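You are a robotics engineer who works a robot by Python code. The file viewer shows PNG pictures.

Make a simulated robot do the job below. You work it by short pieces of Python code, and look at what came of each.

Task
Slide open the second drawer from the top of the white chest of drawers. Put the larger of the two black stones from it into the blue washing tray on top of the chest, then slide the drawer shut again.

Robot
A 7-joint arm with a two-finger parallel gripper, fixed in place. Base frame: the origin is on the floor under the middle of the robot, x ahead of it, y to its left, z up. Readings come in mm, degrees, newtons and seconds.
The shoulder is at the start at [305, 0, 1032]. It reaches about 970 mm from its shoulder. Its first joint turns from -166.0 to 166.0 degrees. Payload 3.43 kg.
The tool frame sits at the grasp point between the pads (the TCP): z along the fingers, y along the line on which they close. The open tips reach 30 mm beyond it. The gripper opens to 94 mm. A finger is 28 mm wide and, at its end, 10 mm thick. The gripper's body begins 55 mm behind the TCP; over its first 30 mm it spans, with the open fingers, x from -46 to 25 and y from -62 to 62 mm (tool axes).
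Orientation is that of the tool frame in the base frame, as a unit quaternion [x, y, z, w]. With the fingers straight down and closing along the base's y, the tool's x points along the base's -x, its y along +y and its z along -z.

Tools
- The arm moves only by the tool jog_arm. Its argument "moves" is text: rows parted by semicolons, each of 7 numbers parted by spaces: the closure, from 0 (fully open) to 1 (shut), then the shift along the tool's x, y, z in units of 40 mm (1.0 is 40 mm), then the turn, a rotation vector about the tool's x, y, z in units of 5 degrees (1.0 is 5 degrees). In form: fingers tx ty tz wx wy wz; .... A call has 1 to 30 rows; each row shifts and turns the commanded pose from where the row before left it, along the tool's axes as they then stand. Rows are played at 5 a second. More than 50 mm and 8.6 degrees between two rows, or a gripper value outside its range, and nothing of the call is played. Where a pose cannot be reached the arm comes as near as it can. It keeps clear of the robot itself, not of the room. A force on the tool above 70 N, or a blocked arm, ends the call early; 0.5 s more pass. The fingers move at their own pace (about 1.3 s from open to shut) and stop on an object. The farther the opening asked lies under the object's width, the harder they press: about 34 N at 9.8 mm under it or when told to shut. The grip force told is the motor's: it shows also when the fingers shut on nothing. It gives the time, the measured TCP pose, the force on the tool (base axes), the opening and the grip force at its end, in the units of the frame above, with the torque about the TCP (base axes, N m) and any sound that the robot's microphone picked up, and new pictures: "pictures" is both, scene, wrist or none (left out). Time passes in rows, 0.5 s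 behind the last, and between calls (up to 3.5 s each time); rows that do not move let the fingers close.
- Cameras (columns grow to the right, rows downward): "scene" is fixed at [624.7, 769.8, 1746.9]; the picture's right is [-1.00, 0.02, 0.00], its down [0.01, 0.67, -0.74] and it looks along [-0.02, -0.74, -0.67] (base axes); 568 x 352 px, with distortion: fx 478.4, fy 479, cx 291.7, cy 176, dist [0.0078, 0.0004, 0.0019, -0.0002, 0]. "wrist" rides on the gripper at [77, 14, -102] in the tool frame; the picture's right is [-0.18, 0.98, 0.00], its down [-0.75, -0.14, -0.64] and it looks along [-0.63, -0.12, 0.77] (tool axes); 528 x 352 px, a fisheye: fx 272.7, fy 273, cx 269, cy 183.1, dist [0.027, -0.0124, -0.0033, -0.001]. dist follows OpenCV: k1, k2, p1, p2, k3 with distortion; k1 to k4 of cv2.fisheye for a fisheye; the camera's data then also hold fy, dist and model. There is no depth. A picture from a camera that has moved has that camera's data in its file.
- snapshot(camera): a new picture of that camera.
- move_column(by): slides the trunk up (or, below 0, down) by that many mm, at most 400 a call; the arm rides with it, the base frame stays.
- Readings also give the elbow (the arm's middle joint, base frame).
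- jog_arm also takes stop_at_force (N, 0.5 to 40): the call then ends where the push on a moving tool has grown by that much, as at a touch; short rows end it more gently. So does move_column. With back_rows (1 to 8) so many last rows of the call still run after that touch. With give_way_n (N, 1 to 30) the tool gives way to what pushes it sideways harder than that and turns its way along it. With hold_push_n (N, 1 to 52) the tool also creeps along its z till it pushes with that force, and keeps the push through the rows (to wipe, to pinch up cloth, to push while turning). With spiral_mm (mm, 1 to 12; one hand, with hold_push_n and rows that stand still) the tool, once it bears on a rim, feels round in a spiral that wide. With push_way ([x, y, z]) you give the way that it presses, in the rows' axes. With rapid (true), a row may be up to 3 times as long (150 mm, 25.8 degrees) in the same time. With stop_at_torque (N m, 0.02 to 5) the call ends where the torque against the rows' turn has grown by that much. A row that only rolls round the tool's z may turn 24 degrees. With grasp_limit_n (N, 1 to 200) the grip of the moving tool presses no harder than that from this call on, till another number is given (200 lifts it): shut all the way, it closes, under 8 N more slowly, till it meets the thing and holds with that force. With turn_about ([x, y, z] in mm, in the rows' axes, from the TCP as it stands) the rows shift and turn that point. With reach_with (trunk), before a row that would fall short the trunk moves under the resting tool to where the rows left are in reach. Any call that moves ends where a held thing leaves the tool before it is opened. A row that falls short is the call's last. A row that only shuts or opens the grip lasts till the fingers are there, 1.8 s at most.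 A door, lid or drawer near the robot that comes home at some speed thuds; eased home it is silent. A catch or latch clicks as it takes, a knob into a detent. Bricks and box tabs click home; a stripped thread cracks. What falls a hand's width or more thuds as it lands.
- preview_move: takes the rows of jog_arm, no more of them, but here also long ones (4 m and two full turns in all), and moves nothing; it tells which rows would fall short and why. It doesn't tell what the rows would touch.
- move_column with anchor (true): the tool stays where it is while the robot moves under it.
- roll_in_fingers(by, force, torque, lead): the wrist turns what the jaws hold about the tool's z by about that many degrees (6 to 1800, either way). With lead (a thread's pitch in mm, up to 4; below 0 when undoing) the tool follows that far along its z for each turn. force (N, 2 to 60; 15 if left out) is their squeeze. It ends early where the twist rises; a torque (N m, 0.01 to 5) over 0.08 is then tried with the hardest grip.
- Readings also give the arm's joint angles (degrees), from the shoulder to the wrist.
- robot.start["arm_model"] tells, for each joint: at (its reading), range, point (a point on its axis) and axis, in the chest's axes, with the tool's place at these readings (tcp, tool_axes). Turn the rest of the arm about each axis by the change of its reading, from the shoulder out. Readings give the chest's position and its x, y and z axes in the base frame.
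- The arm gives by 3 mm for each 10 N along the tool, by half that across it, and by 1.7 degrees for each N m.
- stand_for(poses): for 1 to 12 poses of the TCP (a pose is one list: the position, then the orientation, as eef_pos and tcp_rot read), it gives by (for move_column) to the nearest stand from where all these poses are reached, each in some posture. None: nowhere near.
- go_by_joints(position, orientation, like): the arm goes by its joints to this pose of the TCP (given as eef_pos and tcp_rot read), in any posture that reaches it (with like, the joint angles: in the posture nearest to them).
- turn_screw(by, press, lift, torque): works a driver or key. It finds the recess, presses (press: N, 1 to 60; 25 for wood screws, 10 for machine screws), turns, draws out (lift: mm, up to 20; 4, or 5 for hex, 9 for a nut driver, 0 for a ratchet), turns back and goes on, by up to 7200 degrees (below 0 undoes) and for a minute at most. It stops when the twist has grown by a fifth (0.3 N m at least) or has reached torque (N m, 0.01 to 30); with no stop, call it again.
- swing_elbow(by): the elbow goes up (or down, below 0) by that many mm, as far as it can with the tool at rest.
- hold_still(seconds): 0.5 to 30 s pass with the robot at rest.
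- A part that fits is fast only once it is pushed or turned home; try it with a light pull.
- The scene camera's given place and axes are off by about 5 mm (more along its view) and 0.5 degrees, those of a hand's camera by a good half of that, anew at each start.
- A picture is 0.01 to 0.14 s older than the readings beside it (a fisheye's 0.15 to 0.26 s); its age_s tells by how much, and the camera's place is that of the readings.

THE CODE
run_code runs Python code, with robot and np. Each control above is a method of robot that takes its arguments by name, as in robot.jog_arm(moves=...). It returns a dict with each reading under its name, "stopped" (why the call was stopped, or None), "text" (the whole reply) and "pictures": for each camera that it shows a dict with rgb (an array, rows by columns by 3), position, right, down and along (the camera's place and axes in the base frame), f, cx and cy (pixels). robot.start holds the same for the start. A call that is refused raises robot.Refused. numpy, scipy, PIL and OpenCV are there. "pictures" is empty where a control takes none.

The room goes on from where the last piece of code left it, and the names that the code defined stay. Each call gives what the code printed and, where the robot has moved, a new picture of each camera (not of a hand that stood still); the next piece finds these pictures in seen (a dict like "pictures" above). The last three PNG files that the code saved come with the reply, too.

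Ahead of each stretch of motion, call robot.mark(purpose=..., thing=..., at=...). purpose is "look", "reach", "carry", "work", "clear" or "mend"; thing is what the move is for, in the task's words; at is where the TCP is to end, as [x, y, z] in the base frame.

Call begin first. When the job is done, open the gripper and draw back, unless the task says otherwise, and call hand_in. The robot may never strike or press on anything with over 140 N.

Request:
begin()

```text
The code runs in /workdir/runs/start0.
clock: 0.0
eef_pos: [613.8, -330.6, 1123.6]
tcp_rot: [0.001, 1.0, 0.001, -0.001]
ft_force: [-0.3, -0.9, 0.1]
ft_torque: [-0.02, 0.03, -0.01]
width: 93.6
grip_force: 0.1
joint angles: [95.9, 106.0, -59.0, 102.2, 114.4, -115.2, 16.3]
elbow: [299.8, -384.0, 1164.7]
trunk travel left (down, up): [-147.0, 343.0]
chest position: [306.1, -1.5, 1031.5]
chest axes: [[1.0, -0.0002, -0.0012], [0.0002, 1.0, 0.0008], [0.0012, -0.0008, 1.0]]
at 0 s; pictures: scene, wrist
```

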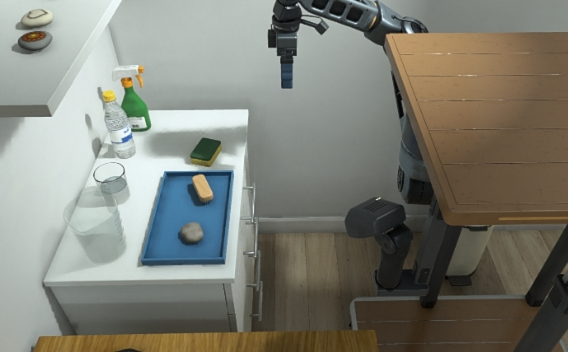

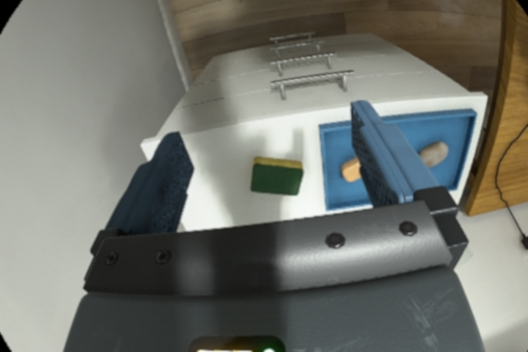

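```python
import numpy as np, cv2
from PIL import Image
s=robot.start
for k,v in s.items():
    if k!='pictures': print(k, v)
for c,p in s['pictures'].items():
    print(c,{k:v for k,v in p.items() if k!='rgb'})
    Image.fromarray(p['rgb']).resize((p['rgb'].shape[1]*3,p['rgb'].shape[0]*3),Image.LANCZOS).save(f'{c}0.png')
```

```text
stopped None
text clock: 0.0
eef_pos: [613.8, -330.6, 1123.6]
tcp_rot: [0.001, 1.0, 0.001, -0.001]
ft_force: [-0.3, -0.9, 0.1]
ft_torque: [-0.02, 0.03, -0.01]
width: 93.6
grip_force: 0.1
joint angles: [95.9, 106.0, -59.0, 102.2, 114.4, -115.2, 16.3]
elbow: [299.8, -384.0, 1164.7]
trunk travel left (down, up): [-147.0, 343.0]
chest position: [306.1, -1.5, 1031.5]
chest axes: [[1.0, -0.0002, -0.0012], [0.0002, 1.0, 0.0008], [0.0012, -0.0008, 1.0]]
clock 0.0
eef_pos [613.8, -330.6, 1123.6]
tcp_rot [0.001, 1.0, 0.001, -0.001]
ft_force [-0.3, -0.9, 0.1]
ft_torque [-0.02, 0.03, -0.01]
width 93.6
grip_force 0.1
joint angles [95.9, 106.0, -59.0, 102.2, 114.4, -115.2, 16.3]
elbow [299.8, -384.0, 1164.7]
trunk travel left (down, up) [-147.0, 343.0]
chest position [306.1, -1.5, 1031.5]
chest axes [[1.0, -0.0002, -0.0012], [0.0002, 1.0, 0.0008], [0.0012, -0.0008, 1.0]]
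arm_model {'at': [95.9, 105.99, -59.02, 102.21, 114.4, -115.17, 16.33], 'range': [[-164.0, 164.0], [-84.0, 124.0], [-147.0, 147.0], [2.0, 147.0], [-164.0, 164.0], [-115.0, 115.0], [-172.0, 172.0]], 'point': [[-1.4, 0.9, 101.2], [-1.3, 0.8, 1.2], [-13.2, -114.7, 34.6], [-7.4, -382.2, 131.8], [95.2, -389.2, 195.1], [306.1, -327.5, 298.6], [306.2, -327.5, 228.6]], 'axis': [[0.0012, -0.0008, -1.0], [-0.9947, 0.1028, -0.0013], [-0.0992, -0.956, 0.276], [-0.4887, 0.2884, 0.8234], [0.8682, 0.2542, 0.4262], [0.2805, -0.9598, 0.001], [0.0012, -0.0007, -1.0]], 'slides': [False, False, False, False, False, False, False], 'tcp': [306.4, -327.6, 93.6], 'tool_axes': [[-1.0, 0.0007, -0.0012], [0.0007, 1.0, -0.0007], [0.0012, -0.0007, -1.0]]}
scene {'position': array([ 624.7,  769.8, 1746.9]), 'right': array([-0.9998,  0.0218,  0.    ]), 'down': array([ 0.0147,  0.6746, -0.738 ]), 'along': array([-0.0161, -0.7379, -0.6748]), 'f': 478.4, 'cx': 291.7, 'cy': 176.0, 'fy': 479.0, 'dist': array([ 0.0078,  0.0004,  0.0019, -0.0002,  0.    ]), 'model': 'radial', 'age_s': 0.034}
wrist {'position': array([ 536.3, -313.6, 1225. ]), 'right': array([ 1.835e-01,  9.830e-01, -2.000e-04]), 'down': array([ 0.7555, -0.1409,  0.6399]), 'along': array([ 0.629 , -0.1176, -0.7685]), 'f': 272.7, 'cx': 269.0, 'cy': 183.1, 'fy': 273.0, 'dist': array([ 0.027 , -0.0124, -0.0033, -0.001 ]), 'model': 'fisheye', 'age_s': 0.197}
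at 0 s; pictures: scene0.png, wrist0.png
```

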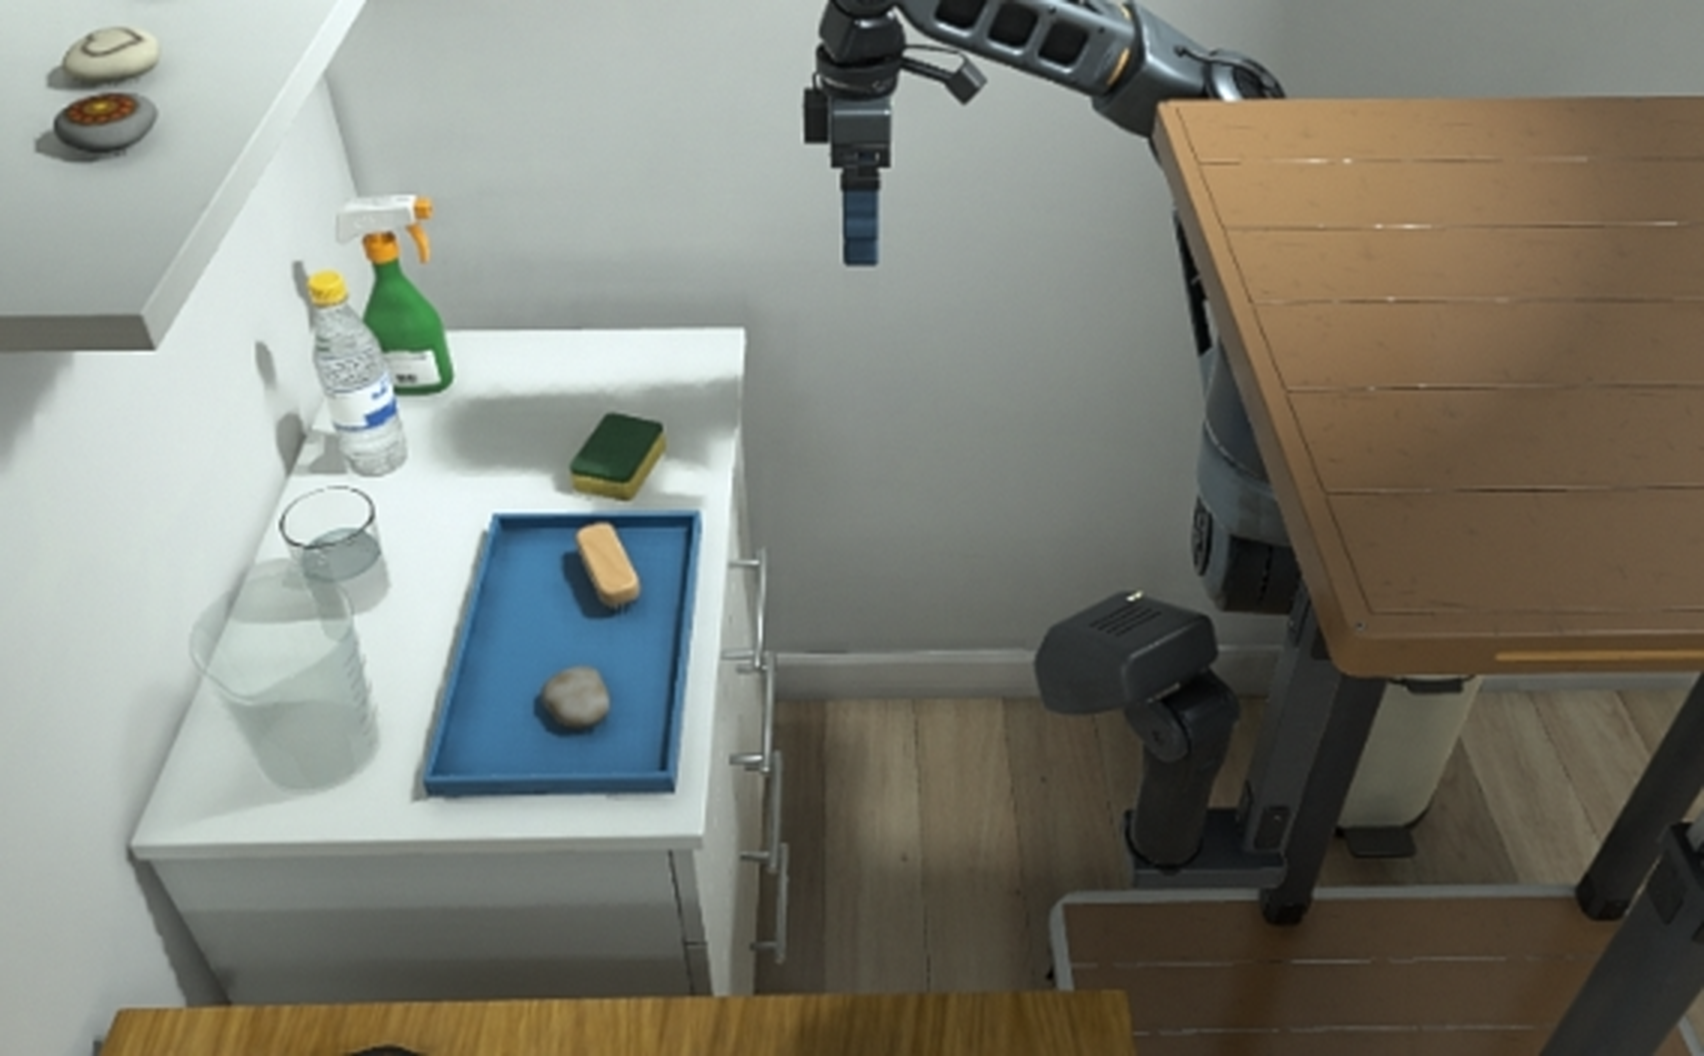

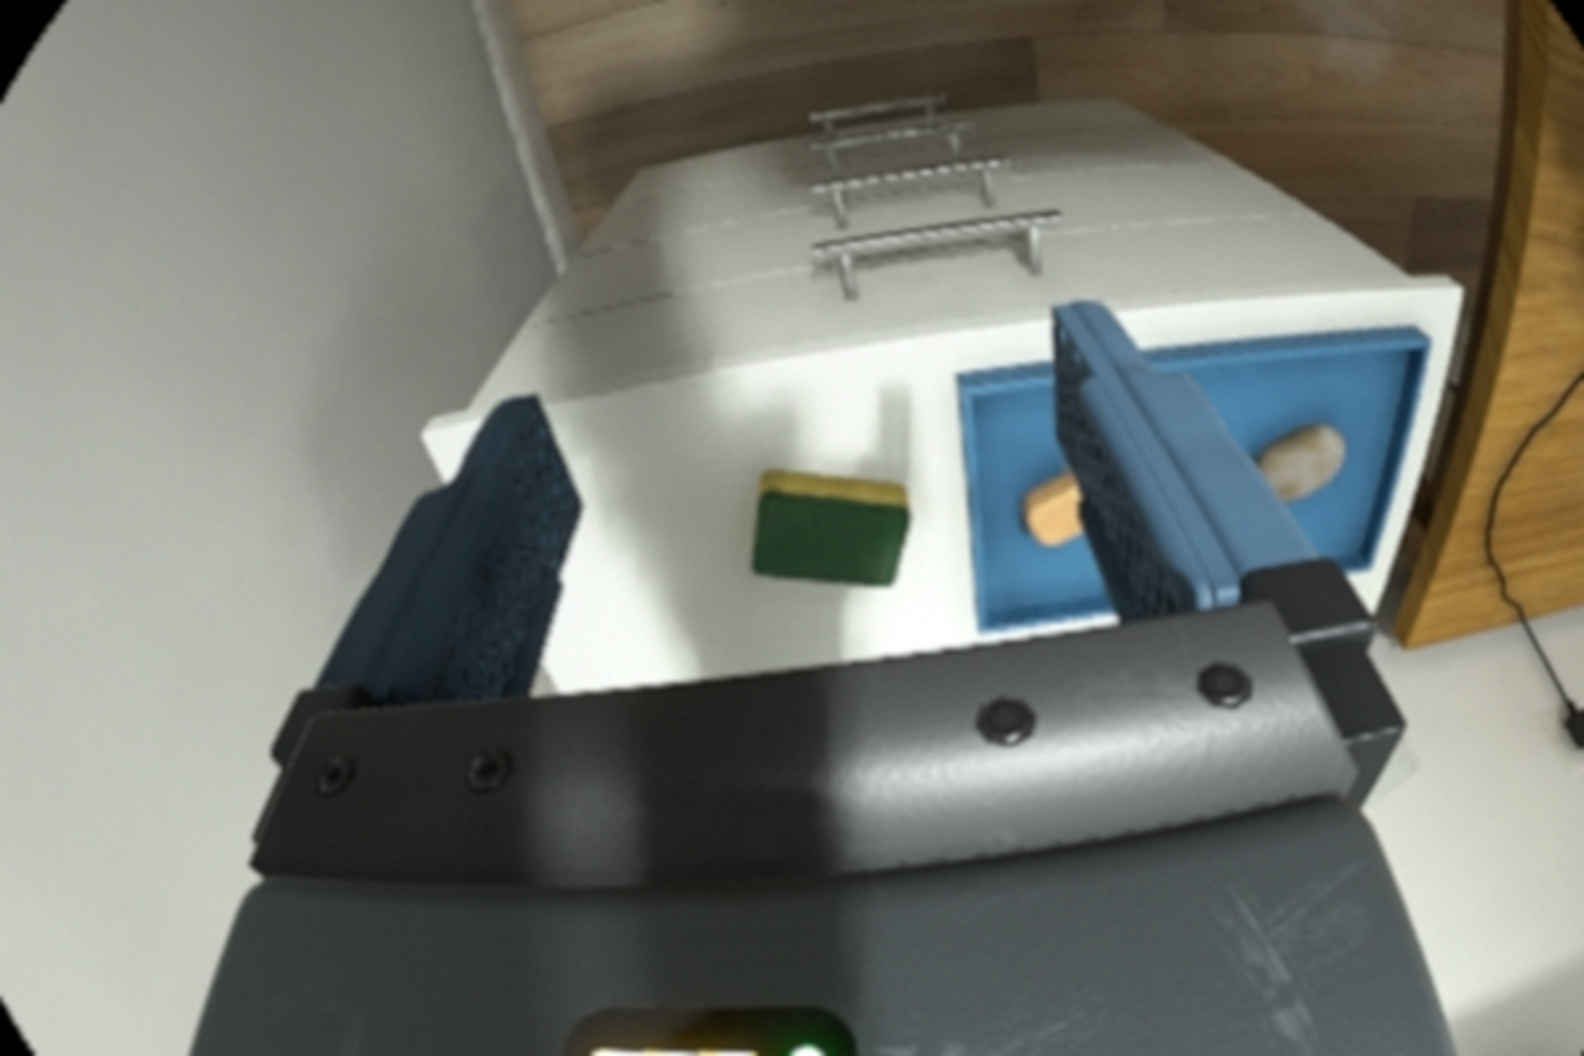

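```python
from scipy.spatial.transform import Rotation as Rot, Slerp
def KD(p):
    K=np.array([[p['f'],0,p['cx']],[0,p.get('fy',p['f']),p['cy']],[0,0,1.]]); return K,np.array(p['dist'],float)
def Rc(p):
    R=np.array([p['right'],p['down'],p['along']],float).T
    u,_,vt=np.linalg.svd(R); return u@vt
def ray(p,uv):
    K,D=KD(p); pt=np.array([[uv]],float)
    n=(cv2.fisheye.undistortPoints(pt,K,D) if p['model']=='fisheye' else cv2.undistortPoints(pt,K,D))[0,0]
    d=Rc(p)@np.array([n[0],n[1],1.]); return np.array(p['position'],float),d/np.linalg.norm(d)
def proj(p,X):
    X=np.atleast_2d(np.array(X,float)); K,D=KD(p)
    c=(X-np.array(p['position']))@Rc(p)
    if p['model']=='fisheye':
        r=np.hypot(c[:,0],c[:,1]); th=np.arctan2(r,c[:,2]); td=th*(1+D[0]*th**2+D[1]*th**4+D[2]*th**6+D[3]*th**8)
        return np.c_[K[0,0]*td*c[:,0]/r+K[0,2],K[1,1]*td*c[:,1]/r+K[1,2]]
    return cv2.projectPoints(c,np.zeros(3),np.zeros(3),K,D)[0][:,0]
def tri(*obs):
    A=np.zeros((3,3));b=np.zeros(3);rs=[ray(p,uv) for p,uv in obs]
    for o,d in rs:
        M=np.eye(3)-np.outer(d,d);A+=M;b+=M@o
    X=np.linalg.solve(A,b)
    return X.round(1),[round(float(np.linalg.norm(np.cross(X-o,d))),1) for o,d in rs]
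def onplane(p,uv,ax,val):
    o,d=ray(p,uv); return (o+d*(val-o[ax])/d[ax]).round(1)
def crop(p,box,k,name,pts=None,grid=10,gamma=1.0):
    x0,y0,x1,y1=box
    im=p['rgb'][y0:y1,x0:x1]
    if gamma!=1: im=(255*(im/255.)**gamma).astype(np.uint8)
    im=cv2.resize(im,None,fx=k,fy=k,interpolation=cv2.INTER_CUBIC).copy()
    if grid:
        for x in range((x0//grid+1)*grid,x1,grid):
            X=int((x-x0+.5)*k); cv2.line(im,(X,0),(X,8),(255,0,0),1); cv2.putText(im,str(x),(X-12,20),0,.4,(255,0,0),1)
            for y in range((y0//grid+1)*grid,y1,grid):
                cv2.circle(im,(X,int((y-y0+.5)*k)),1,(255,0,0),-1)
        for y in range((y0//grid+1)*grid,y1,grid):
            Y=int((y-y0+.5)*k); cv2.line(im,(0,Y),(8,Y),(255,0,0),1); cv2.putText(im,str(y),(10,Y+4),0,.4,(255,0,0),1)
    if pts is not None:
        for u,v in pts: cv2.circle(im,(int((u-x0+.5)*k),int((v-y0+.5)*k)),3,(0,255,0),1)
    Image.fromarray(im).save(name)
S0=s['pictures']['scene'];W0=s['pictures']['wrist']
crop(S0,(220,170,290,335),8,'a.png')
crop(W0,(255,20,370,110),10,'b.png')
```

```text
at 0 s; pictures: a.png, b.png
```

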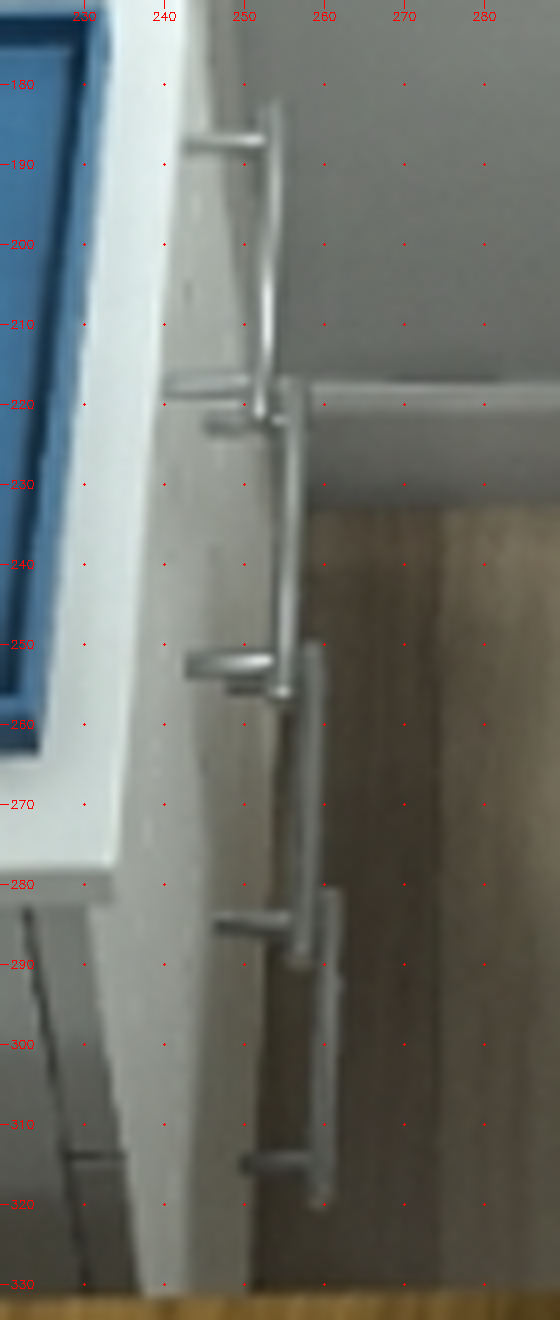

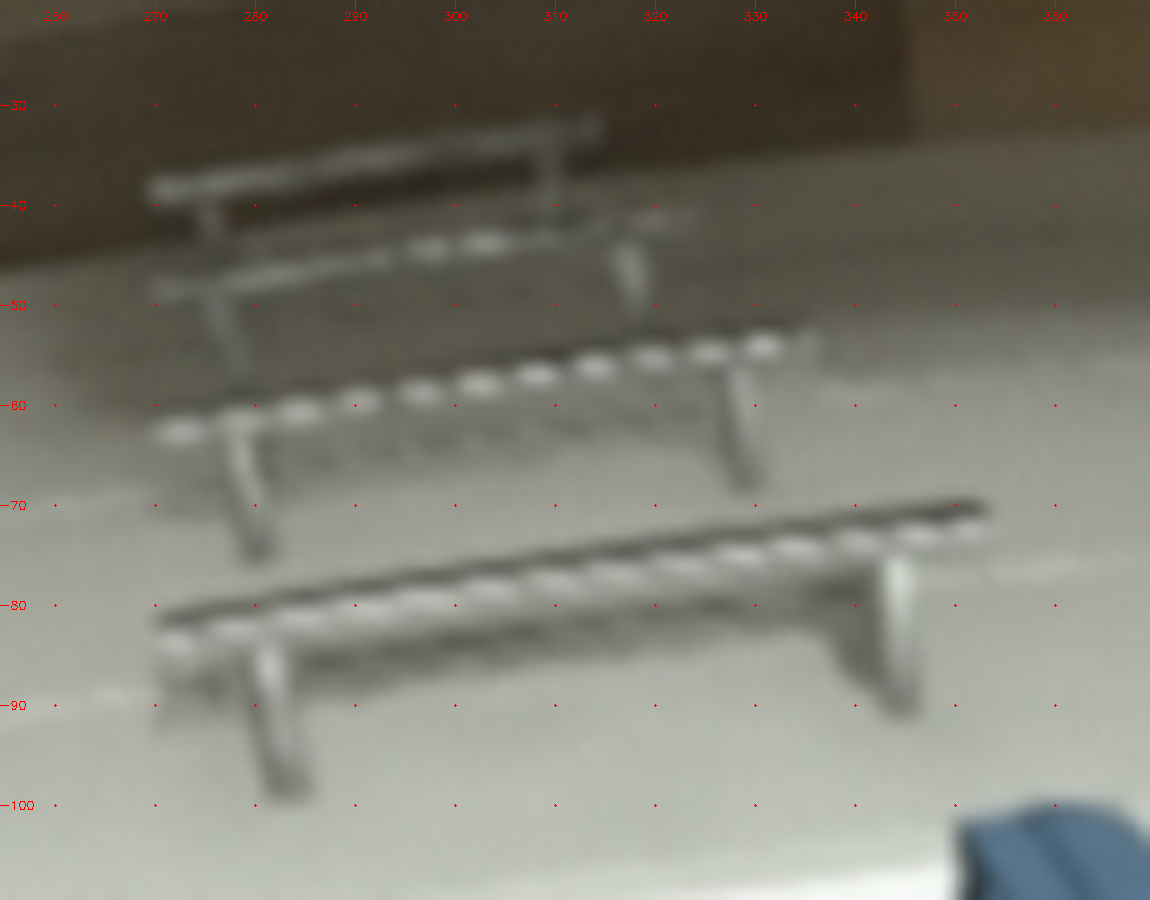

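```python
P={'h1 far end':((253.7,182.5),(270.3,83.2)),'h1 near end':((252.2,221),(353.3,71.8)),
'h1 far post':((253.6,187),(281,82)),'h1 near post':((252.3,217.3),(344,73)),
'h1 near postbase':((240,217.8),(344.5,90)),
'h2 far end':((256.3,217),(270,62.7)),'h2 near end':((254.8,256),(336,53.3)),
'h2 far post':((256.2,222.3),(278,61.5)),'h2 near post':((254.9,252.2),(328,54.3)),
'h2 far postbase':((245,223),(280.3,75)),'h2 near postbase':((243,252.7),(329.3,68)),
'h3 far end':((258.6,250),(269.8,48.7)),'h3 near end':((257.3,289.5),(324,41)),
'h4 far end':((260.8,281),(269.3,38.5)),'h4 near end':((259.3,319.5),(314.5,32.3)),
'top near front':((233.5,277.8),(487,95.7)),'top far front':((247.7,109),(140.3,144)),
'tray far front':((233,170.5),(319,124.5)),'tray near front':((224.5,258),(475.5,112)),
'tray far back':((164,171),(326.3,209.5)),'tray near back':((141.3,259),(456.5,189)),
'grey stone':((191.5,232),(433.5,153.5)),
}
for k,(a,b) in P.items(): print(k,*tri((S0,a),(W0,b)))
crop(S0,(330,150,568,352),5,'a.png',grid=20,gamma=.7)
```

```text
h1 far end [ 717.8 -345.2  699.4] [4.2, 4.2]
h1 near end [ 716.2 -177.2  703.2] [3.7, 3.7]
h1 far post [ 718.  -323.6  700.6] [3.5, 3.5]
h1 near post [ 717.4 -195.6  699.4] [3.2, 3.2]
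h1 near postbase [ 754.5 -196.4  697.4] [2.5, 2.5]
h2 far end [ 717.3 -345.   538.3] [4.3, 4.3]
h2 near end [ 716.5 -176.7  540.7] [4.1, 4.1]
h2 far post [ 718.  -324.6  534.4] [3.5, 3.5]
h2 near post [ 717.7 -196.4  535.1] [3.6, 3.6]
h2 far postbase [ 756.1 -325.1  531. ] [3.6, 3.6]
h2 near postbase [ 755.6 -196.4  533.3] [3.8, 3.8]
h3 far end [ 717.6 -345.1  361. ] [4.4, 4.4]
h3 near end [ 717.5 -174.8  361.9] [3.7, 3.7]
h4 far end [ 717.6 -346.4  167.4] [4.7, 4.7]
h4 near end [ 718.8 -175.8  170.9] [4.2, 4.2]
top near front [745.5  89.6 798.8] [3.0, 3.0]
top far front [ 744.4 -609.   799.8] [3.2, 3.2]
tray far front [ 767.3 -270.9  815.8] [6.6, 6.6]
tray near front [769.   46.8 819.8] [2.5, 2.5]
tray far back [ 969.1 -269.7  819.3] [4.3, 4.3]
tray near back [967.3  48.5 822.5] [3.4, 3.4]
grey stone [858.9 -38.1 817.7] [3.8, 3.8]
at 0 s; pictures: a.png
```

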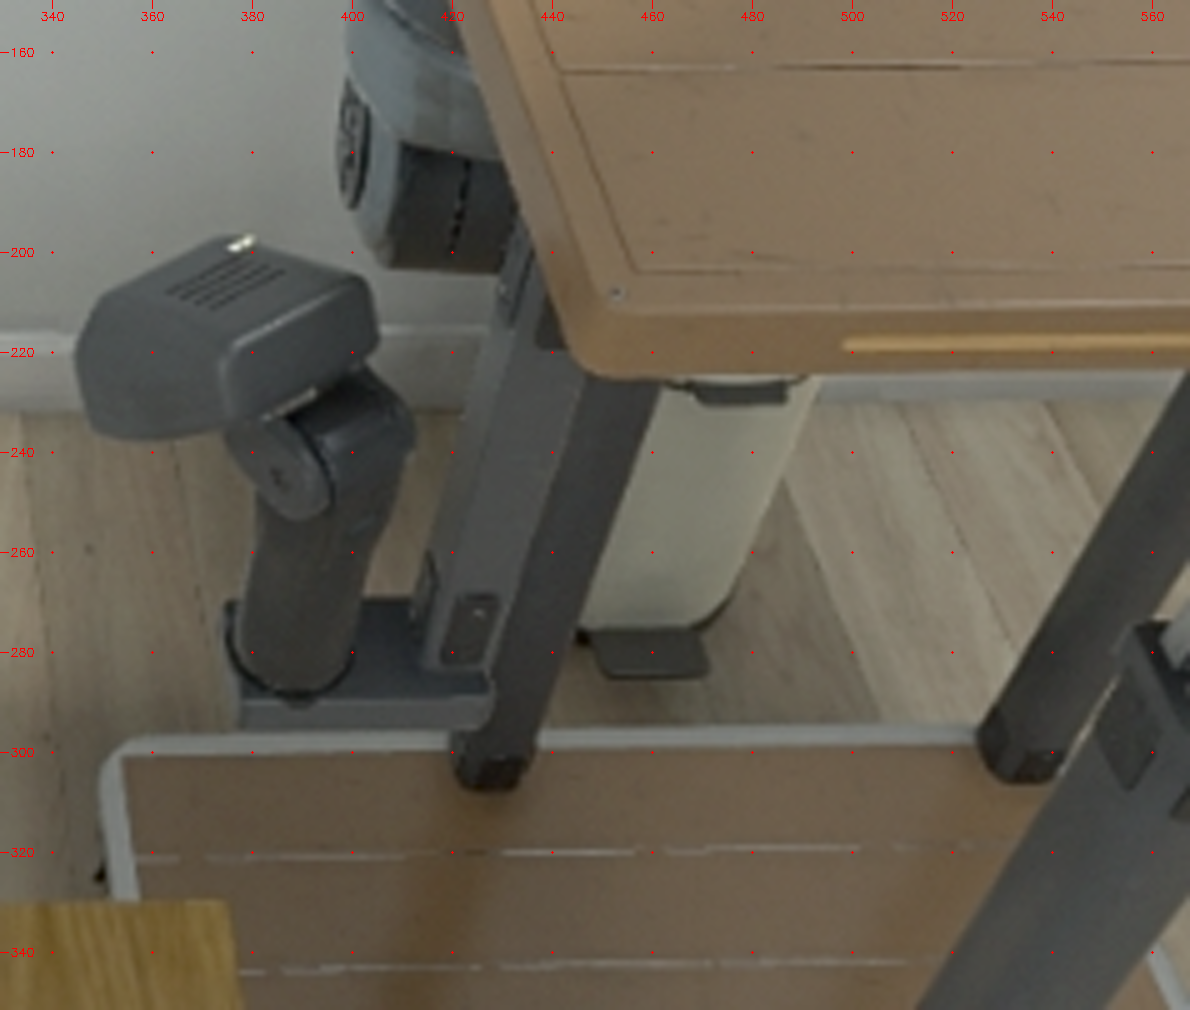

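```python
print('wall',onplane(S0,(300,232),2,0))
for nm,uv in {'head front':(345,222),'head top':(378,198),'plate front near':(378,289),'plate front far':(375,270),'plate bottom':(378,295),'shoulder':(399,178)}.items():
    print(nm,[onplane(S0,uv,1,y) for y in(-50,0,50)])
for z in (150,200,250,300,350): print('shelf corner',onplane(S0,(351,298),2,z),'leg',onplane(S0,(428,305),2,z))
for z in (1150,1200,1250,1300): print('top',onplane(S0,(386,34),2,z),onplane(S0,(447,210),2,z))
print('seams',onplane(S0,(234,314),0,755), [onplane(W0,uv,0,755) for uv in [(260,90),(360,76.5),(260,69.5),(360,56.5),(430,72),(180,107.5)]])
AM=s['arm_model']
def fk(q,chest=np.array([306.1,-1.5,1031.5]),allp=False):
    R=np.eye(3);t=np.zeros(3);pts=[]
    for i in range(7):
        a=np.array(AM['axis'][i]);a/=np.linalg.norm(a);p=np.array(AM['point'][i])
        pts.append(R@p+t+chest)
        Ri=Rot.from_rotvec(a*np.radians(q[i]-AM['at'][i])).as_matrix()
        t=R@(p-Ri@p)+t;R=R@Ri
    X=R@np.array(AM['tcp'])+t+chest;RT=R@np.array(AM['tool_axes']).T
    return (X,RT,pts) if allp else (X,RT)
print(fk(s['joint angles']))
def frame(z,x):
    z=np.array(z,float);z/=np.linalg.norm(z);x=np.array(x,float);x-=z*(x@z);x/=np.linalg.norm(x)
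    return Rot.from_matrix(np.c_[x,np.cross(z,x),z])
def hR(a,side): 
    a=np.radians(a);return frame([np.cos(a),0,-np.sin(a)],[0,side,0])
for a in (0,20,35,45,55):
  for side in (-1,1):
    R=hR(a,side)
    r=robot.stand_for(poses=[[x,-260,540]+list(R.as_quat()) for x in (710,600,500,430)])
    print(a,side,r['text'] if isinstance(r,dict) else r)
```

```text
wall [ 551.9 -742.2    0. ]
head front [array([470.7, -50. , 835.6]), array([480.1,   0. , 891.2]), array([489.5,  50. , 946.7])]
head top [array([396.5, -50. , 920.6]), array([410.4,   0. , 971. ]), array([ 424.3,   50. , 1021.4])]
plate front near [array([350. , -50. , 537.5]), array([366.7,   0. , 611.2]), array([383.5,  50. , 685. ])]
plate front far [array([369.9, -50. , 631. ]), array([385.4,   0. , 699.1]), array([401. ,  50. , 767.1])]
plate bottom [array([346.2, -50. , 506.2]), array([363.2,   0. , 581.9]), array([380.2,  50. , 657.5])]
shoulder [array([355., -50., 986.]), array([ 371.5,    0. , 1032.4]), array([ 387.9,   50. , 1078.8])]
shelf corner [ 372.7 -274.1  150. ] leg [  82.4 -237.4  150. ]
shelf corner [ 380.5 -241.4  200. ] leg [  99.4 -205.9  200. ]
shelf corner [ 388.4 -208.7  250. ] leg [ 116.4 -174.3  250. ]
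shelf corner [ 396.3 -176.   300. ] leg [ 133.4 -142.8  300. ]
shelf corner [ 404.2 -143.3  350. ] leg [ 150.3 -111.3  350. ]
top [ 339.7 -453.1 1150. ] [ 346.1  208.9 1150. ]
top [ 363.6 -350.7 1200. ] [ 369.4  255.9 1200. ]
top [ 387.5 -248.2 1250. ] [ 392.8  302.9 1250. ]
top [ 411.3 -145.8 1300. ] [ 416.1  349.9 1300. ]
seams [755.  113.2 681.5] [array([ 755. , -376. ,  612.7]), array([ 755. , -138.2,  616.5]), array([ 755. , -381.4,  433.7]), array([755. , -84.6, 440.9]), array([755. ,  48.8, 619.5]), array([ 755. , -578.7,  616.3])]
(array([ 612.40912462, -329.12308722, 1125.28583282]), array([[-1.00000037e+00,  2.24414373e-04,  1.06349134e-03],
       [ 2.24222672e-04,  9.99999994e-01, -9.69835055e-04],
       [-1.06321927e-03, -9.70436455e-04, -9.99999929e-01]]))
0 -1 by: 0.0
0 1 by: 0.0
20 -1 by: 0.0
20 1 by: 0.0
35 -1 by: 0.0
35 1 by: 0.0
45 -1 by: 0.0
45 1 by: 0.0
55 -1 by: 0.0
55 1 by: 0.0
at 0 s; pictures: scene, wrist
```

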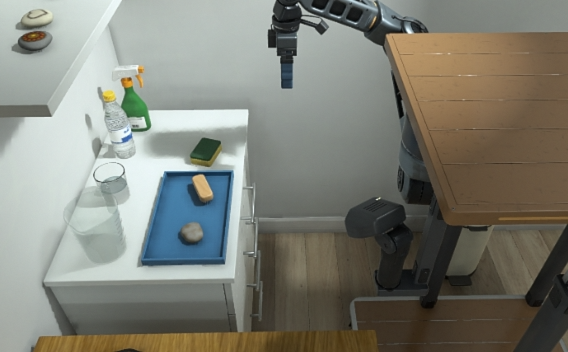

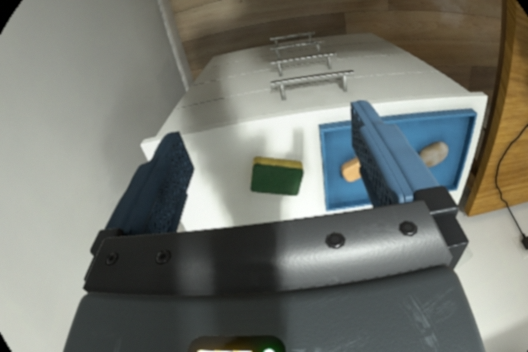

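```python
cur=dict(s)
def pose(r=None):
    r=r or cur
    return np.array(r['eef_pos'],float),Rot.from_quat(r['tcp_rot'])
def to_rows(path,p0=None,R0=None):
    if p0 is None: p0,R0=pose()
    rows=[]
    for p,R,g in path:
        d=R0.inv().apply(np.array(p,float)-p0)/40; w=np.degrees((R0.inv()*R).as_rotvec())/5
        rows.append(' '.join(f'{v:.4f}' for v in [g,*d,*w])); p0,R0=np.array(p,float),R
    return '; '.join(rows)
def ease(n,a=.25,b=.25):
    t=(np.arange(200)+.5)/200
    v=np.minimum(1,np.minimum(t/a if a else 1,(1-t)/b if b else 1))*np.ones(200)
    c=np.r_[0,np.cumsum(v)];c/=c[-1]
    return np.interp(np.arange(1,n+1)/n,np.linspace(0,1,201),c)
from math import comb
def bez(ctrl,R0,R1,g0,g1,n,a=.25,b=.25,rspan=(0,1)):
    C=np.array(ctrl,float);m=len(C)-1;t=np.linspace(0,1,400)
    B=sum(comb(m,i)*(t**i*(1-t)**(m-i))[:,None]*C[i] for i in range(m+1))
    L=np.r_[0,np.cumsum(np.linalg.norm(np.diff(B,axis=0),axis=1))];L=L/L[-1] if L[-1]>0 else t
    sl=Slerp([0,1],Rot.concatenate([R0,R1]));out=[]
    for u in ease(n,a,b):
        ur=float(np.clip((u-rspan[0])/(rspan[1]-rspan[0]),0,1))
        out.append((np.array([np.interp(u,L,B[:,k]) for k in range(3)]),sl(ur),float(np.clip(g0+(g1-g0)*u,0,1))))
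    return out
def maxstep(path):
    p0,R0=pose();m=[0,0]
    for p,R,g in path:
        m=[max(m[0],np.linalg.norm(p-p0)),max(m[1],np.degrees((R0.inv()*R).magnitude()))];p0,R0=p,R
    return np.round(m,1)
def run(path,**kw):
    global cur
    r=robot.jog_arm(moves=to_rows(path) if not isinstance(path,str) else path,**kw);cur=r;print(r['text']);return r
H=np.array([717.5,-260.5,535.])
p0,R0=pose()
from scipy.optimize import least_squares
rng=np.array(AM['range'])
def simik(path,q,chest=np.array([306.1,-1.5,1031.5])):
    out=[];q=np.clip(np.array(q,float),rng[:,0]+.01,rng[:,1]-.01)
    for p,R,g in path:
        def f(x):
            X,RT=fk(x,chest);return np.r_[X-p,5*np.degrees((Rot.from_matrix(RT)*R.inv()).as_rotvec()),.05*(x-q)]
        r=least_squares(f,q,bounds=(rng[:,0],rng[:,1]));q=r.x;out.append((q,np.linalg.norm(r.fun[:6])))
    return out
for a in (25,35,45):
  for side in (-1,1):
    R=hR(a,side);z=R.apply([0,0,1]);pre=H-z*90
    path=bez([p0,[590,-320,780],pre],R0,R,0,.5,18)+[(H-12*z,R,.5)]+[(H-12*z-[d,0,0],R,1) for d in range(40,321,40)]
    print(a,side,robot.preview_move(moves=to_rows(path))['text'])
    o=simik(path,s['joint angles'])
    for i in (8,18,len(o)-1): print('   ',o[i][0].round(),round(o[i][1],1),fk(o[i][0],allp=True)[2][3].round())
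```

```text
25 -1 would fall short: row 22, 23, 24, 25, 26, 27 (row 22: the arm would meet the robot's body; short by 7.0 mm and 0.0 degrees; the last pose is in reach with the trunk moved by -50.0 mm; with reach_with the robot looks for a place from which the rows are in reach)
    [116.  73. -85. 141.  57. -82. -19.] 0.0 [ 168. -364.  918.]
    [ 121.   49. -126.  105.   14.  -11.  -63.] 0.0 [ 184. -265.  751.]
    [ 161.   71. -147.  112.  -19.   22.  -42.] 0.0 [ -37. -144.  870.]
25 1 would fall short: row 25, 26, 27 (row 25: the arm would meet the robot's body; short by 8.0 mm and 0.0 degrees; another posture of the arm reaches the last pose; with reach_with the robot looks for a place from which the rows are in reach)
    [117.  66. -77. 127.  89. -81.  47.] 0.0 [ 167. -348.  876.]
    [ 153.   22. -123.  105.   60.  -37.   43.] 0.0 [206. -89. 650.]
    [ 164.   69. -145.  112.  150.  -24.  -31.] 0.1 [ -39. -123.  857.]
35 -1 would fall short: row 26, 27 (row 26: the arm would meet the robot's body; short by 41.0 mm and 0.0 degrees; another posture of the arm reaches the last pose; with reach_with the robot looks for a place from which the rows are in reach)
    [113.  75. -82. 139.  64. -86. -21.] 0.0 [ 185. -374.  932.]
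    [ 117.   52. -124.  108.   24.  -23.  -67.] 0.0 [ 198. -288.  768.]
    [ 164.   70. -143.  118.  111.  -19. -172.] 0.2 [ -42. -125.  865.]
35 1 would fall short: row 26, 27 (row 26: the arm would meet the robot's body; short by 39.0 mm and 0.0 degrees; another posture of the arm reaches the last pose; with reach_with the robot looks for a place from which the rows are in reach)
    [115.  70. -78. 127.  89. -83.  51.] 0.0 [ 178. -363.  905.]
    [ 142.   24. -117.  108.   46.  -45.   61.] 0.0 [ 208. -122.  659.]
    [ 164.   70. -143.  118.  111.  -19.    8.] 0.1 [ -42. -125.  865.]
45 -1 would fall short: row 26, 27 (row 26: the arm would meet the robot's body; short by 26.0 mm and 0.0 degrees; another posture of the arm reaches the last pose; with reach_with the robot looks for a place from which the rows are in reach)
    [111.  76. -80. 136.  70. -89. -22.] 0.0 [ 203. -382.  945.]
    [ 112.   54. -120.  110.   31.  -36.  -70.] 0.0 [ 219. -305.  780.]
    [ 151.   79. -147.  123.   64.  -10. -116.] 0.4 [ -24. -209.  922.]
45 1 would fall short: row 26, 27 (row 26: the arm would meet the robot's body; short by 26.0 mm and 0.0 degrees; another posture of the arm reaches the last pose; with reach_with the robot looks for a place from which the rows are in reach)
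    [112.  75. -78. 127.  89. -85.  55.] 0.0 [ 192. -376.  933.]
    [ 128.   30. -111.  110.   38.  -53.   76.] 0.0 [ 216. -173.  678.]
    [ 159.   73. -143.  123.   74.  -20.   49.] 0.1 [ -38. -161.  888.]
at 0 s; pictures: scene, wrist
```

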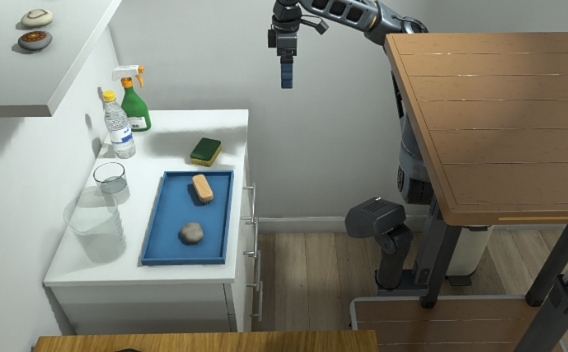

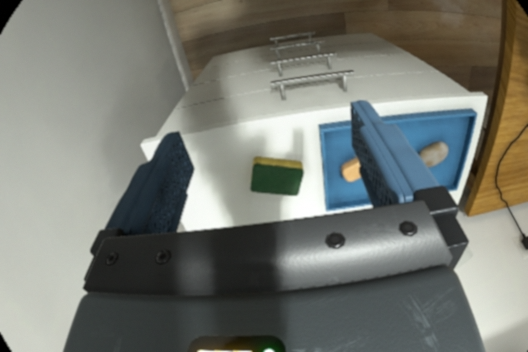

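```python
def hR2(a,side,b):
    R=hR(a,side); ax=np.array([np.sin(np.radians(a)),0,np.cos(np.radians(a))])
    return Rot.from_rotvec(ax*np.radians(b))*R
for a in (35,45,52):
  for side in (-1,1):
   for y,b in ((-285,0),(-265,15),(-280,20)):
    R=hR2(a,side,b);z=R.apply([0,0,1]);Hh=np.array([717.5,y,535]);pre=Hh-z*90
    path=bez([p0,[590,-320,780],pre],R0,R,0,.5,17)+[(Hh-50*z,R,.5),(Hh-12*z,R,.5)]+[(Hh-12*z-[d,0,0],R,1) for d in (45,90,135,180,220,240,260,280,300,320,340)]
    print(a,side,y,b,z.round(2),robot.preview_move(moves=to_rows(path))['text'][:130])
```

```text
35 -1 -285 0 [ 0.82  0.   -0.57] would fall short: row 25, 26, 27, 28, 29, 30 (row 25: the arm would meet the robot's body; short by 16.0 mm and 0.0 degrees; anoth
35 -1 -265 15 [ 0.79  0.26 -0.55] would fall short: row 23, 24, 25, 26, 27, 28, 29, 30 (row 23: the arm would meet the robot's body; short by 6.0 mm and 0.0 degrees
35 -1 -280 20 [ 0.77  0.34 -0.54] every row is in reach
35 1 -285 0 [ 0.82  0.   -0.57] would fall short: row 25, 26, 27, 28, 29, 30 (row 25: the arm would meet the robot's body; short by 16.0 mm and 0.0 degrees; anoth
35 1 -265 15 [ 0.79  0.26 -0.55] every row is in reach
35 1 -280 20 [ 0.77  0.34 -0.54] every row is in reach
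45 -1 -285 0 [ 0.71  0.   -0.71] would fall short: row 26, 27, 28, 29, 30 (row 26: the arm would meet the robot's body; short by 20.0 mm and 0.0 degrees; another p
45 -1 -265 15 [ 0.68  0.26 -0.68] every row is in reach
45 -1 -280 20 [ 0.66  0.34 -0.66] every row is in reach
45 1 -285 0 [ 0.71  0.   -0.71] would fall short: row 26, 27, 28, 29, 30 (row 26: the arm would meet the robot's body; short by 20.0 mm and 0.0 degrees; another p
45 1 -265 15 [ 0.68  0.26 -0.68] would fall short: row 14, 15, 16, 17, 26, 27, 28, 29, 30 (row 14: the arm would meet the robot's body; short by 20.0 mm and 4.0 de
45 1 -280 20 [ 0.66  0.34 -0.66] every row is in reach
52 -1 -285 0 [ 0.62  0.   -0.79] every row is in reach
52 -1 -265 15 [ 0.59  0.26 -0.76] every row is in reach
52 -1 -280 20 [ 0.58  0.34 -0.74] every row is in reach
52 1 -285 0 [ 0.62  0.   -0.79] every row is in reach
52 1 -265 15 [ 0.59  0.26 -0.76] every row is in reach
52 1 -280 20 [ 0.58  0.34 -0.74] every row is in reach
at 0 s; pictures: scene, wrist
```

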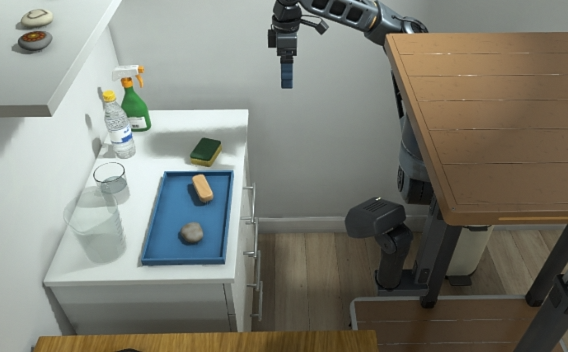

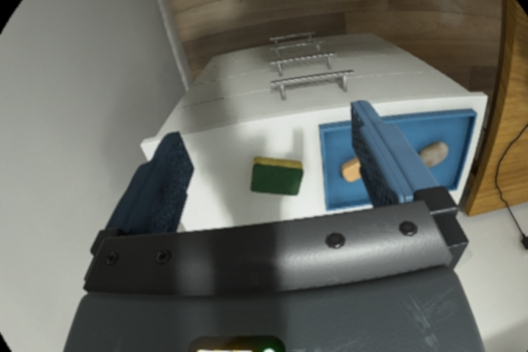

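```python
RH=hR2(45,-1,18);zH=RH.apply([0,0,1]);H=np.array([717.5,-268,535.]);pre=H-zH*75
p0,R0=pose()
path=bez([p0,[600,-330,900],pre-zH*120,pre],R0,RH,0,.62,20,a=.2,b=.25,rspan=(0,.92))
print(maxstep(path))
full=path+[(H-14*zH,RH,.62)]+[(H-14*zH-[d,0,0],RH,1) for d in (45,90,135,180,220,260,300,330)]
t=robot.preview_move(moves=to_rows(full))['text'];print(t)
if t.startswith('every'):
    robot.mark(purpose='reach',thing='handle of the second drawer from the top',at=list(H-14*zH))
    r=run(path)
```

```text
[35.8  7.4]
every row is in reach
clock: 5.7
eef_pos: [667.9, -290.4, 586.4]
tcp_rot: [0.69, -0.601, 0.165, -0.367]
ft_force: [0.4, -0.7, 0.3]
ft_torque: [0.04, 0.02, 0.02]
width: 35.7
grip_force: 0.1
joint angles: [127.0, 31.0, -94.6, 106.5, 67.9, -70.4, -124.9]
elbow: [212.7, -187.9, 688.2]
joints allow a turn about the tool's z of: [310.0, -50.0]
trunk travel left (down, up): [-147.0, 343.0]
chest position: [305.9, -1.1, 1031.6]
chest axes: [[1.0, 0.0, -0.0011], [0.0, 1.0, 0.0005], [0.0011, -0.0005, 1.0]]
at 6 s; pictures: scene, wrist
```

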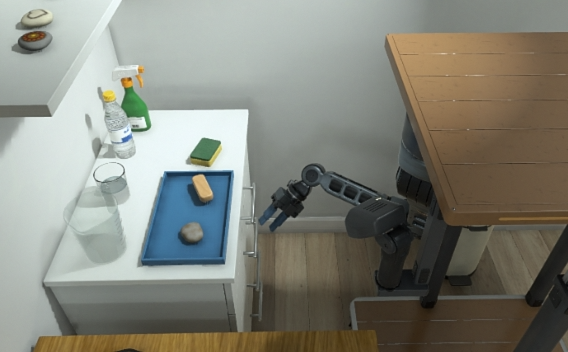

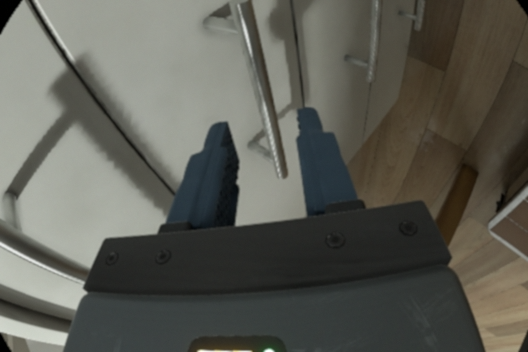

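```python
W1=seen['wrist'];S1=seen['scene']
pts=[[717.5,y,535] for y in (-345,-324.6,-268,-196.4,-176.7)]+[[755.5,y,535] for y in (-324.6,-196.4)]
print(proj(W1,pts))
crop(W1,(185,0,345,200),6,'a.png',pts=proj(W1,pts),gamma=.8)
p,R=pose()
tips=[p+R.apply([x,y,30]) for x in(-14,14) for y in (-18,18)]
crop(S1,(230,160,330,270),9,'b.png',pts=proj(S1,tips+pts))
```

```text
[[2.44296977e+02 1.23253883e-02]
 [2.52166704e+02 3.20028990e+01]
 [2.69030848e+02 1.03290223e+02]
 [2.82349309e+02 1.62262966e+02]
 [2.84967042e+02 1.74145521e+02]
 [2.11697398e+02 2.35233135e+01]
 [2.52712405e+02 1.44303300e+02]]
at 6 s; pictures: a.png, b.png
```

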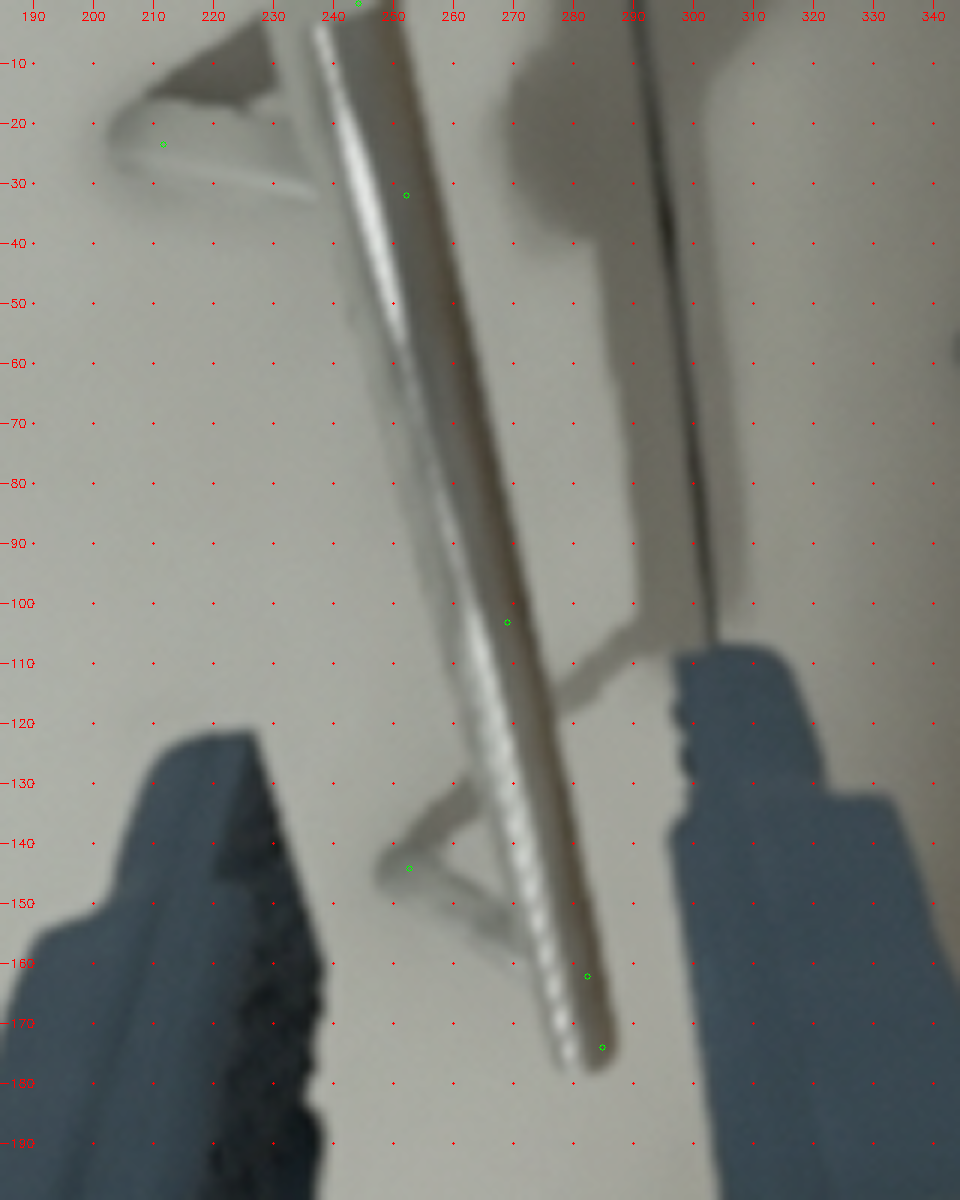

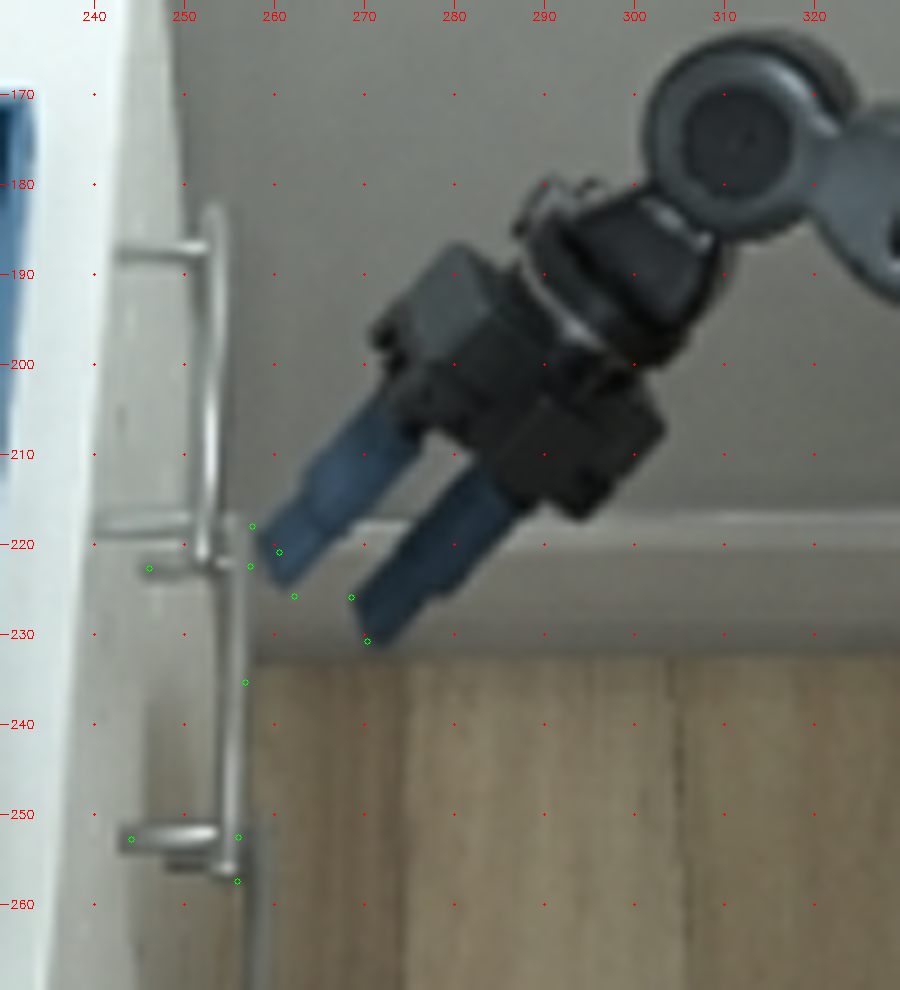

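```python
print(proj(W1,tips))
for k,uv in {'h2 near end':(282.3,175.5),'h2 far post':(246.3,28.5),'h2 near post':(280,160.5),'h2 far postbase':(208,22),'h2 near postbase':(251,144)}.items():
    print(k,tri((S0,P[k][0]),(W1,uv)),tri((W0,P[k][1]),(W1,uv)),tri((S0,P[k][0]),(W0,P[k][1]),(W1,uv)))
for uv in [(247,32),(266,103),(280,162)]:
    for z in (535,540):
        X=onplane(W1,uv,2,z);print(X,R.inv().apply(X-p).round(1))
```

```text
[[242.62304612 160.71217598]
 [301.94418172 151.6103496 ]
 [230.53700125 119.97014659]
 [295.72423737 108.78445734]]
h2 near end (array([ 719.3, -178.7,  538.8]), [1.6, 1.6]) (array([ 715.7, -176.6,  537.7]), [2.7, 2.7]) (array([ 717.2, -177.5,  538.8]), [3.8, 4.6, 1.1])
h2 far post (array([ 721.6, -326. ,  534.9]), [0.3, 0.3]) (array([ 715.5, -326.4,  538.1]), [3.1, 3.1]) (array([ 718.8, -325.4,  535.1]), [2.5, 4.6, 2.5])
h2 near post (array([ 720.7, -197.2,  535.2]), [0.6, 0.6]) (array([ 716.7, -197.2,  535.3]), [3.0, 3.0]) (array([ 718.5, -196.9,  535. ]), [2.8, 4.4, 1.6])
h2 far postbase (array([ 759.6, -324.6,  534.2]), [0.6, 0.6]) (array([ 751.3, -326.3,  538.7]), [2.4, 2.4]) (array([ 756.3, -324.8,  534.2]), [3.0, 4.7, 2.5])
h2 near postbase (array([ 758.5, -195.7,  535.5]), [0.7, 0.7]) (array([ 753. , -197.7,  536.6]), [2.6, 2.6]) (array([ 755.9, -196.3,  535. ]), [3.2, 4.5, 1.5])
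[ 722.  -323.7  535. ] [54.7 -1.8 60.7]
[ 715.8 -327.5  540. ] [55.9 -0.9 52. ]
[ 720.7 -266.8  535. ] [ 0.3 -1.3 77.4]
[ 714.6 -273.6  540. ] [ 4.3 -0.5 67.8]
[ 720.7 -194.3  535. ] [-68.7  -1.9  99.7]
[ 714.6 -204.9  540. ] [-61.  -1.  89.]
at 6 s; pictures: none, as the robot has not moved
```

```python
p,R=pose();G=p+R.apply([0,-1,61])
path=bez([p,G],R,RH,.62,.70,6,a=.3,b=.5)+[(G,RH,1.0)]
r=run(path)
```

```text
clock: 7.9
eef_pos: [708.4, -271.5, 546.2]
tcp_rot: [0.687, -0.604, 0.165, -0.368]
ft_force: [-3.3, 0.1, 0.1]
ft_torque: [-0.11, 0.03, 0.14]
width: 12.1
grip_force: 33.2
joint angles: [120.4, 27.8, -93.8, 100.1, 64.5, -65.4, -125.7]
elbow: [242.9, -181.9, 674.9]
joints allow a turn about the tool's z of: [310.0, -50.0]
trunk travel left (down, up): [-147.0, 343.0]
chest position: [306.0, -1.1, 1031.5]
chest axes: [[1.0, 0.0, -0.0012], [0.0, 1.0, 0.0005], [0.0012, -0.0005, 1.0]]
at 8 s; pictures: scene, wrist
```

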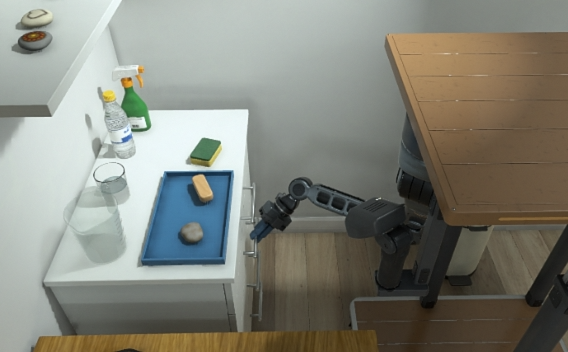

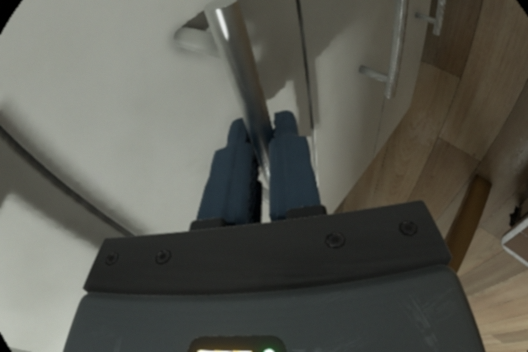

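```python
print(onplane(S0,(44,282),2,800))
p,R=pose();Gc=p.copy()
path=bez([p,p-[210,0,0]],R,R,1,1,16,a=.35,b=.3)
t=robot.preview_move(moves=to_rows(path+[(p-[d,0,0],R,1) for d in (240,270,300,320)]))['text'];print(t)
if t.startswith('every'):
    robot.mark(purpose='work',thing='second drawer from the top (slide it open)',at=list(p-[210,0,0]))
    r=run(path)
```

```text
[1193.6   90.2  800. ]
every row is in reach
clock: 11.4
eef_pos: [498.2, -270.9, 545.7]
tcp_rot: [0.686, -0.603, 0.171, -0.37]
ft_force: [4.0, -1.3, 1.3]
ft_torque: [-0.35, -0.14, -0.05]
width: 12.1
grip_force: 34.2
joint angles: [159.6, 43.6, -120.3, 113.3, 79.9, -64.0, -140.6]
elbow: [70.0, -125.3, 725.1]
joints allow a turn about the tool's z of: [310.0, -10.0]
trunk travel left (down, up): [-147.0, 343.0]
chest position: [306.2, 0.0, 1030.6]
chest axes: [[1.0, 0.0, -0.0009], [0.0, 1.0, 0.0003], [0.0009, -0.0003, 1.0]]
at 11 s; pictures: scene, wrist
```

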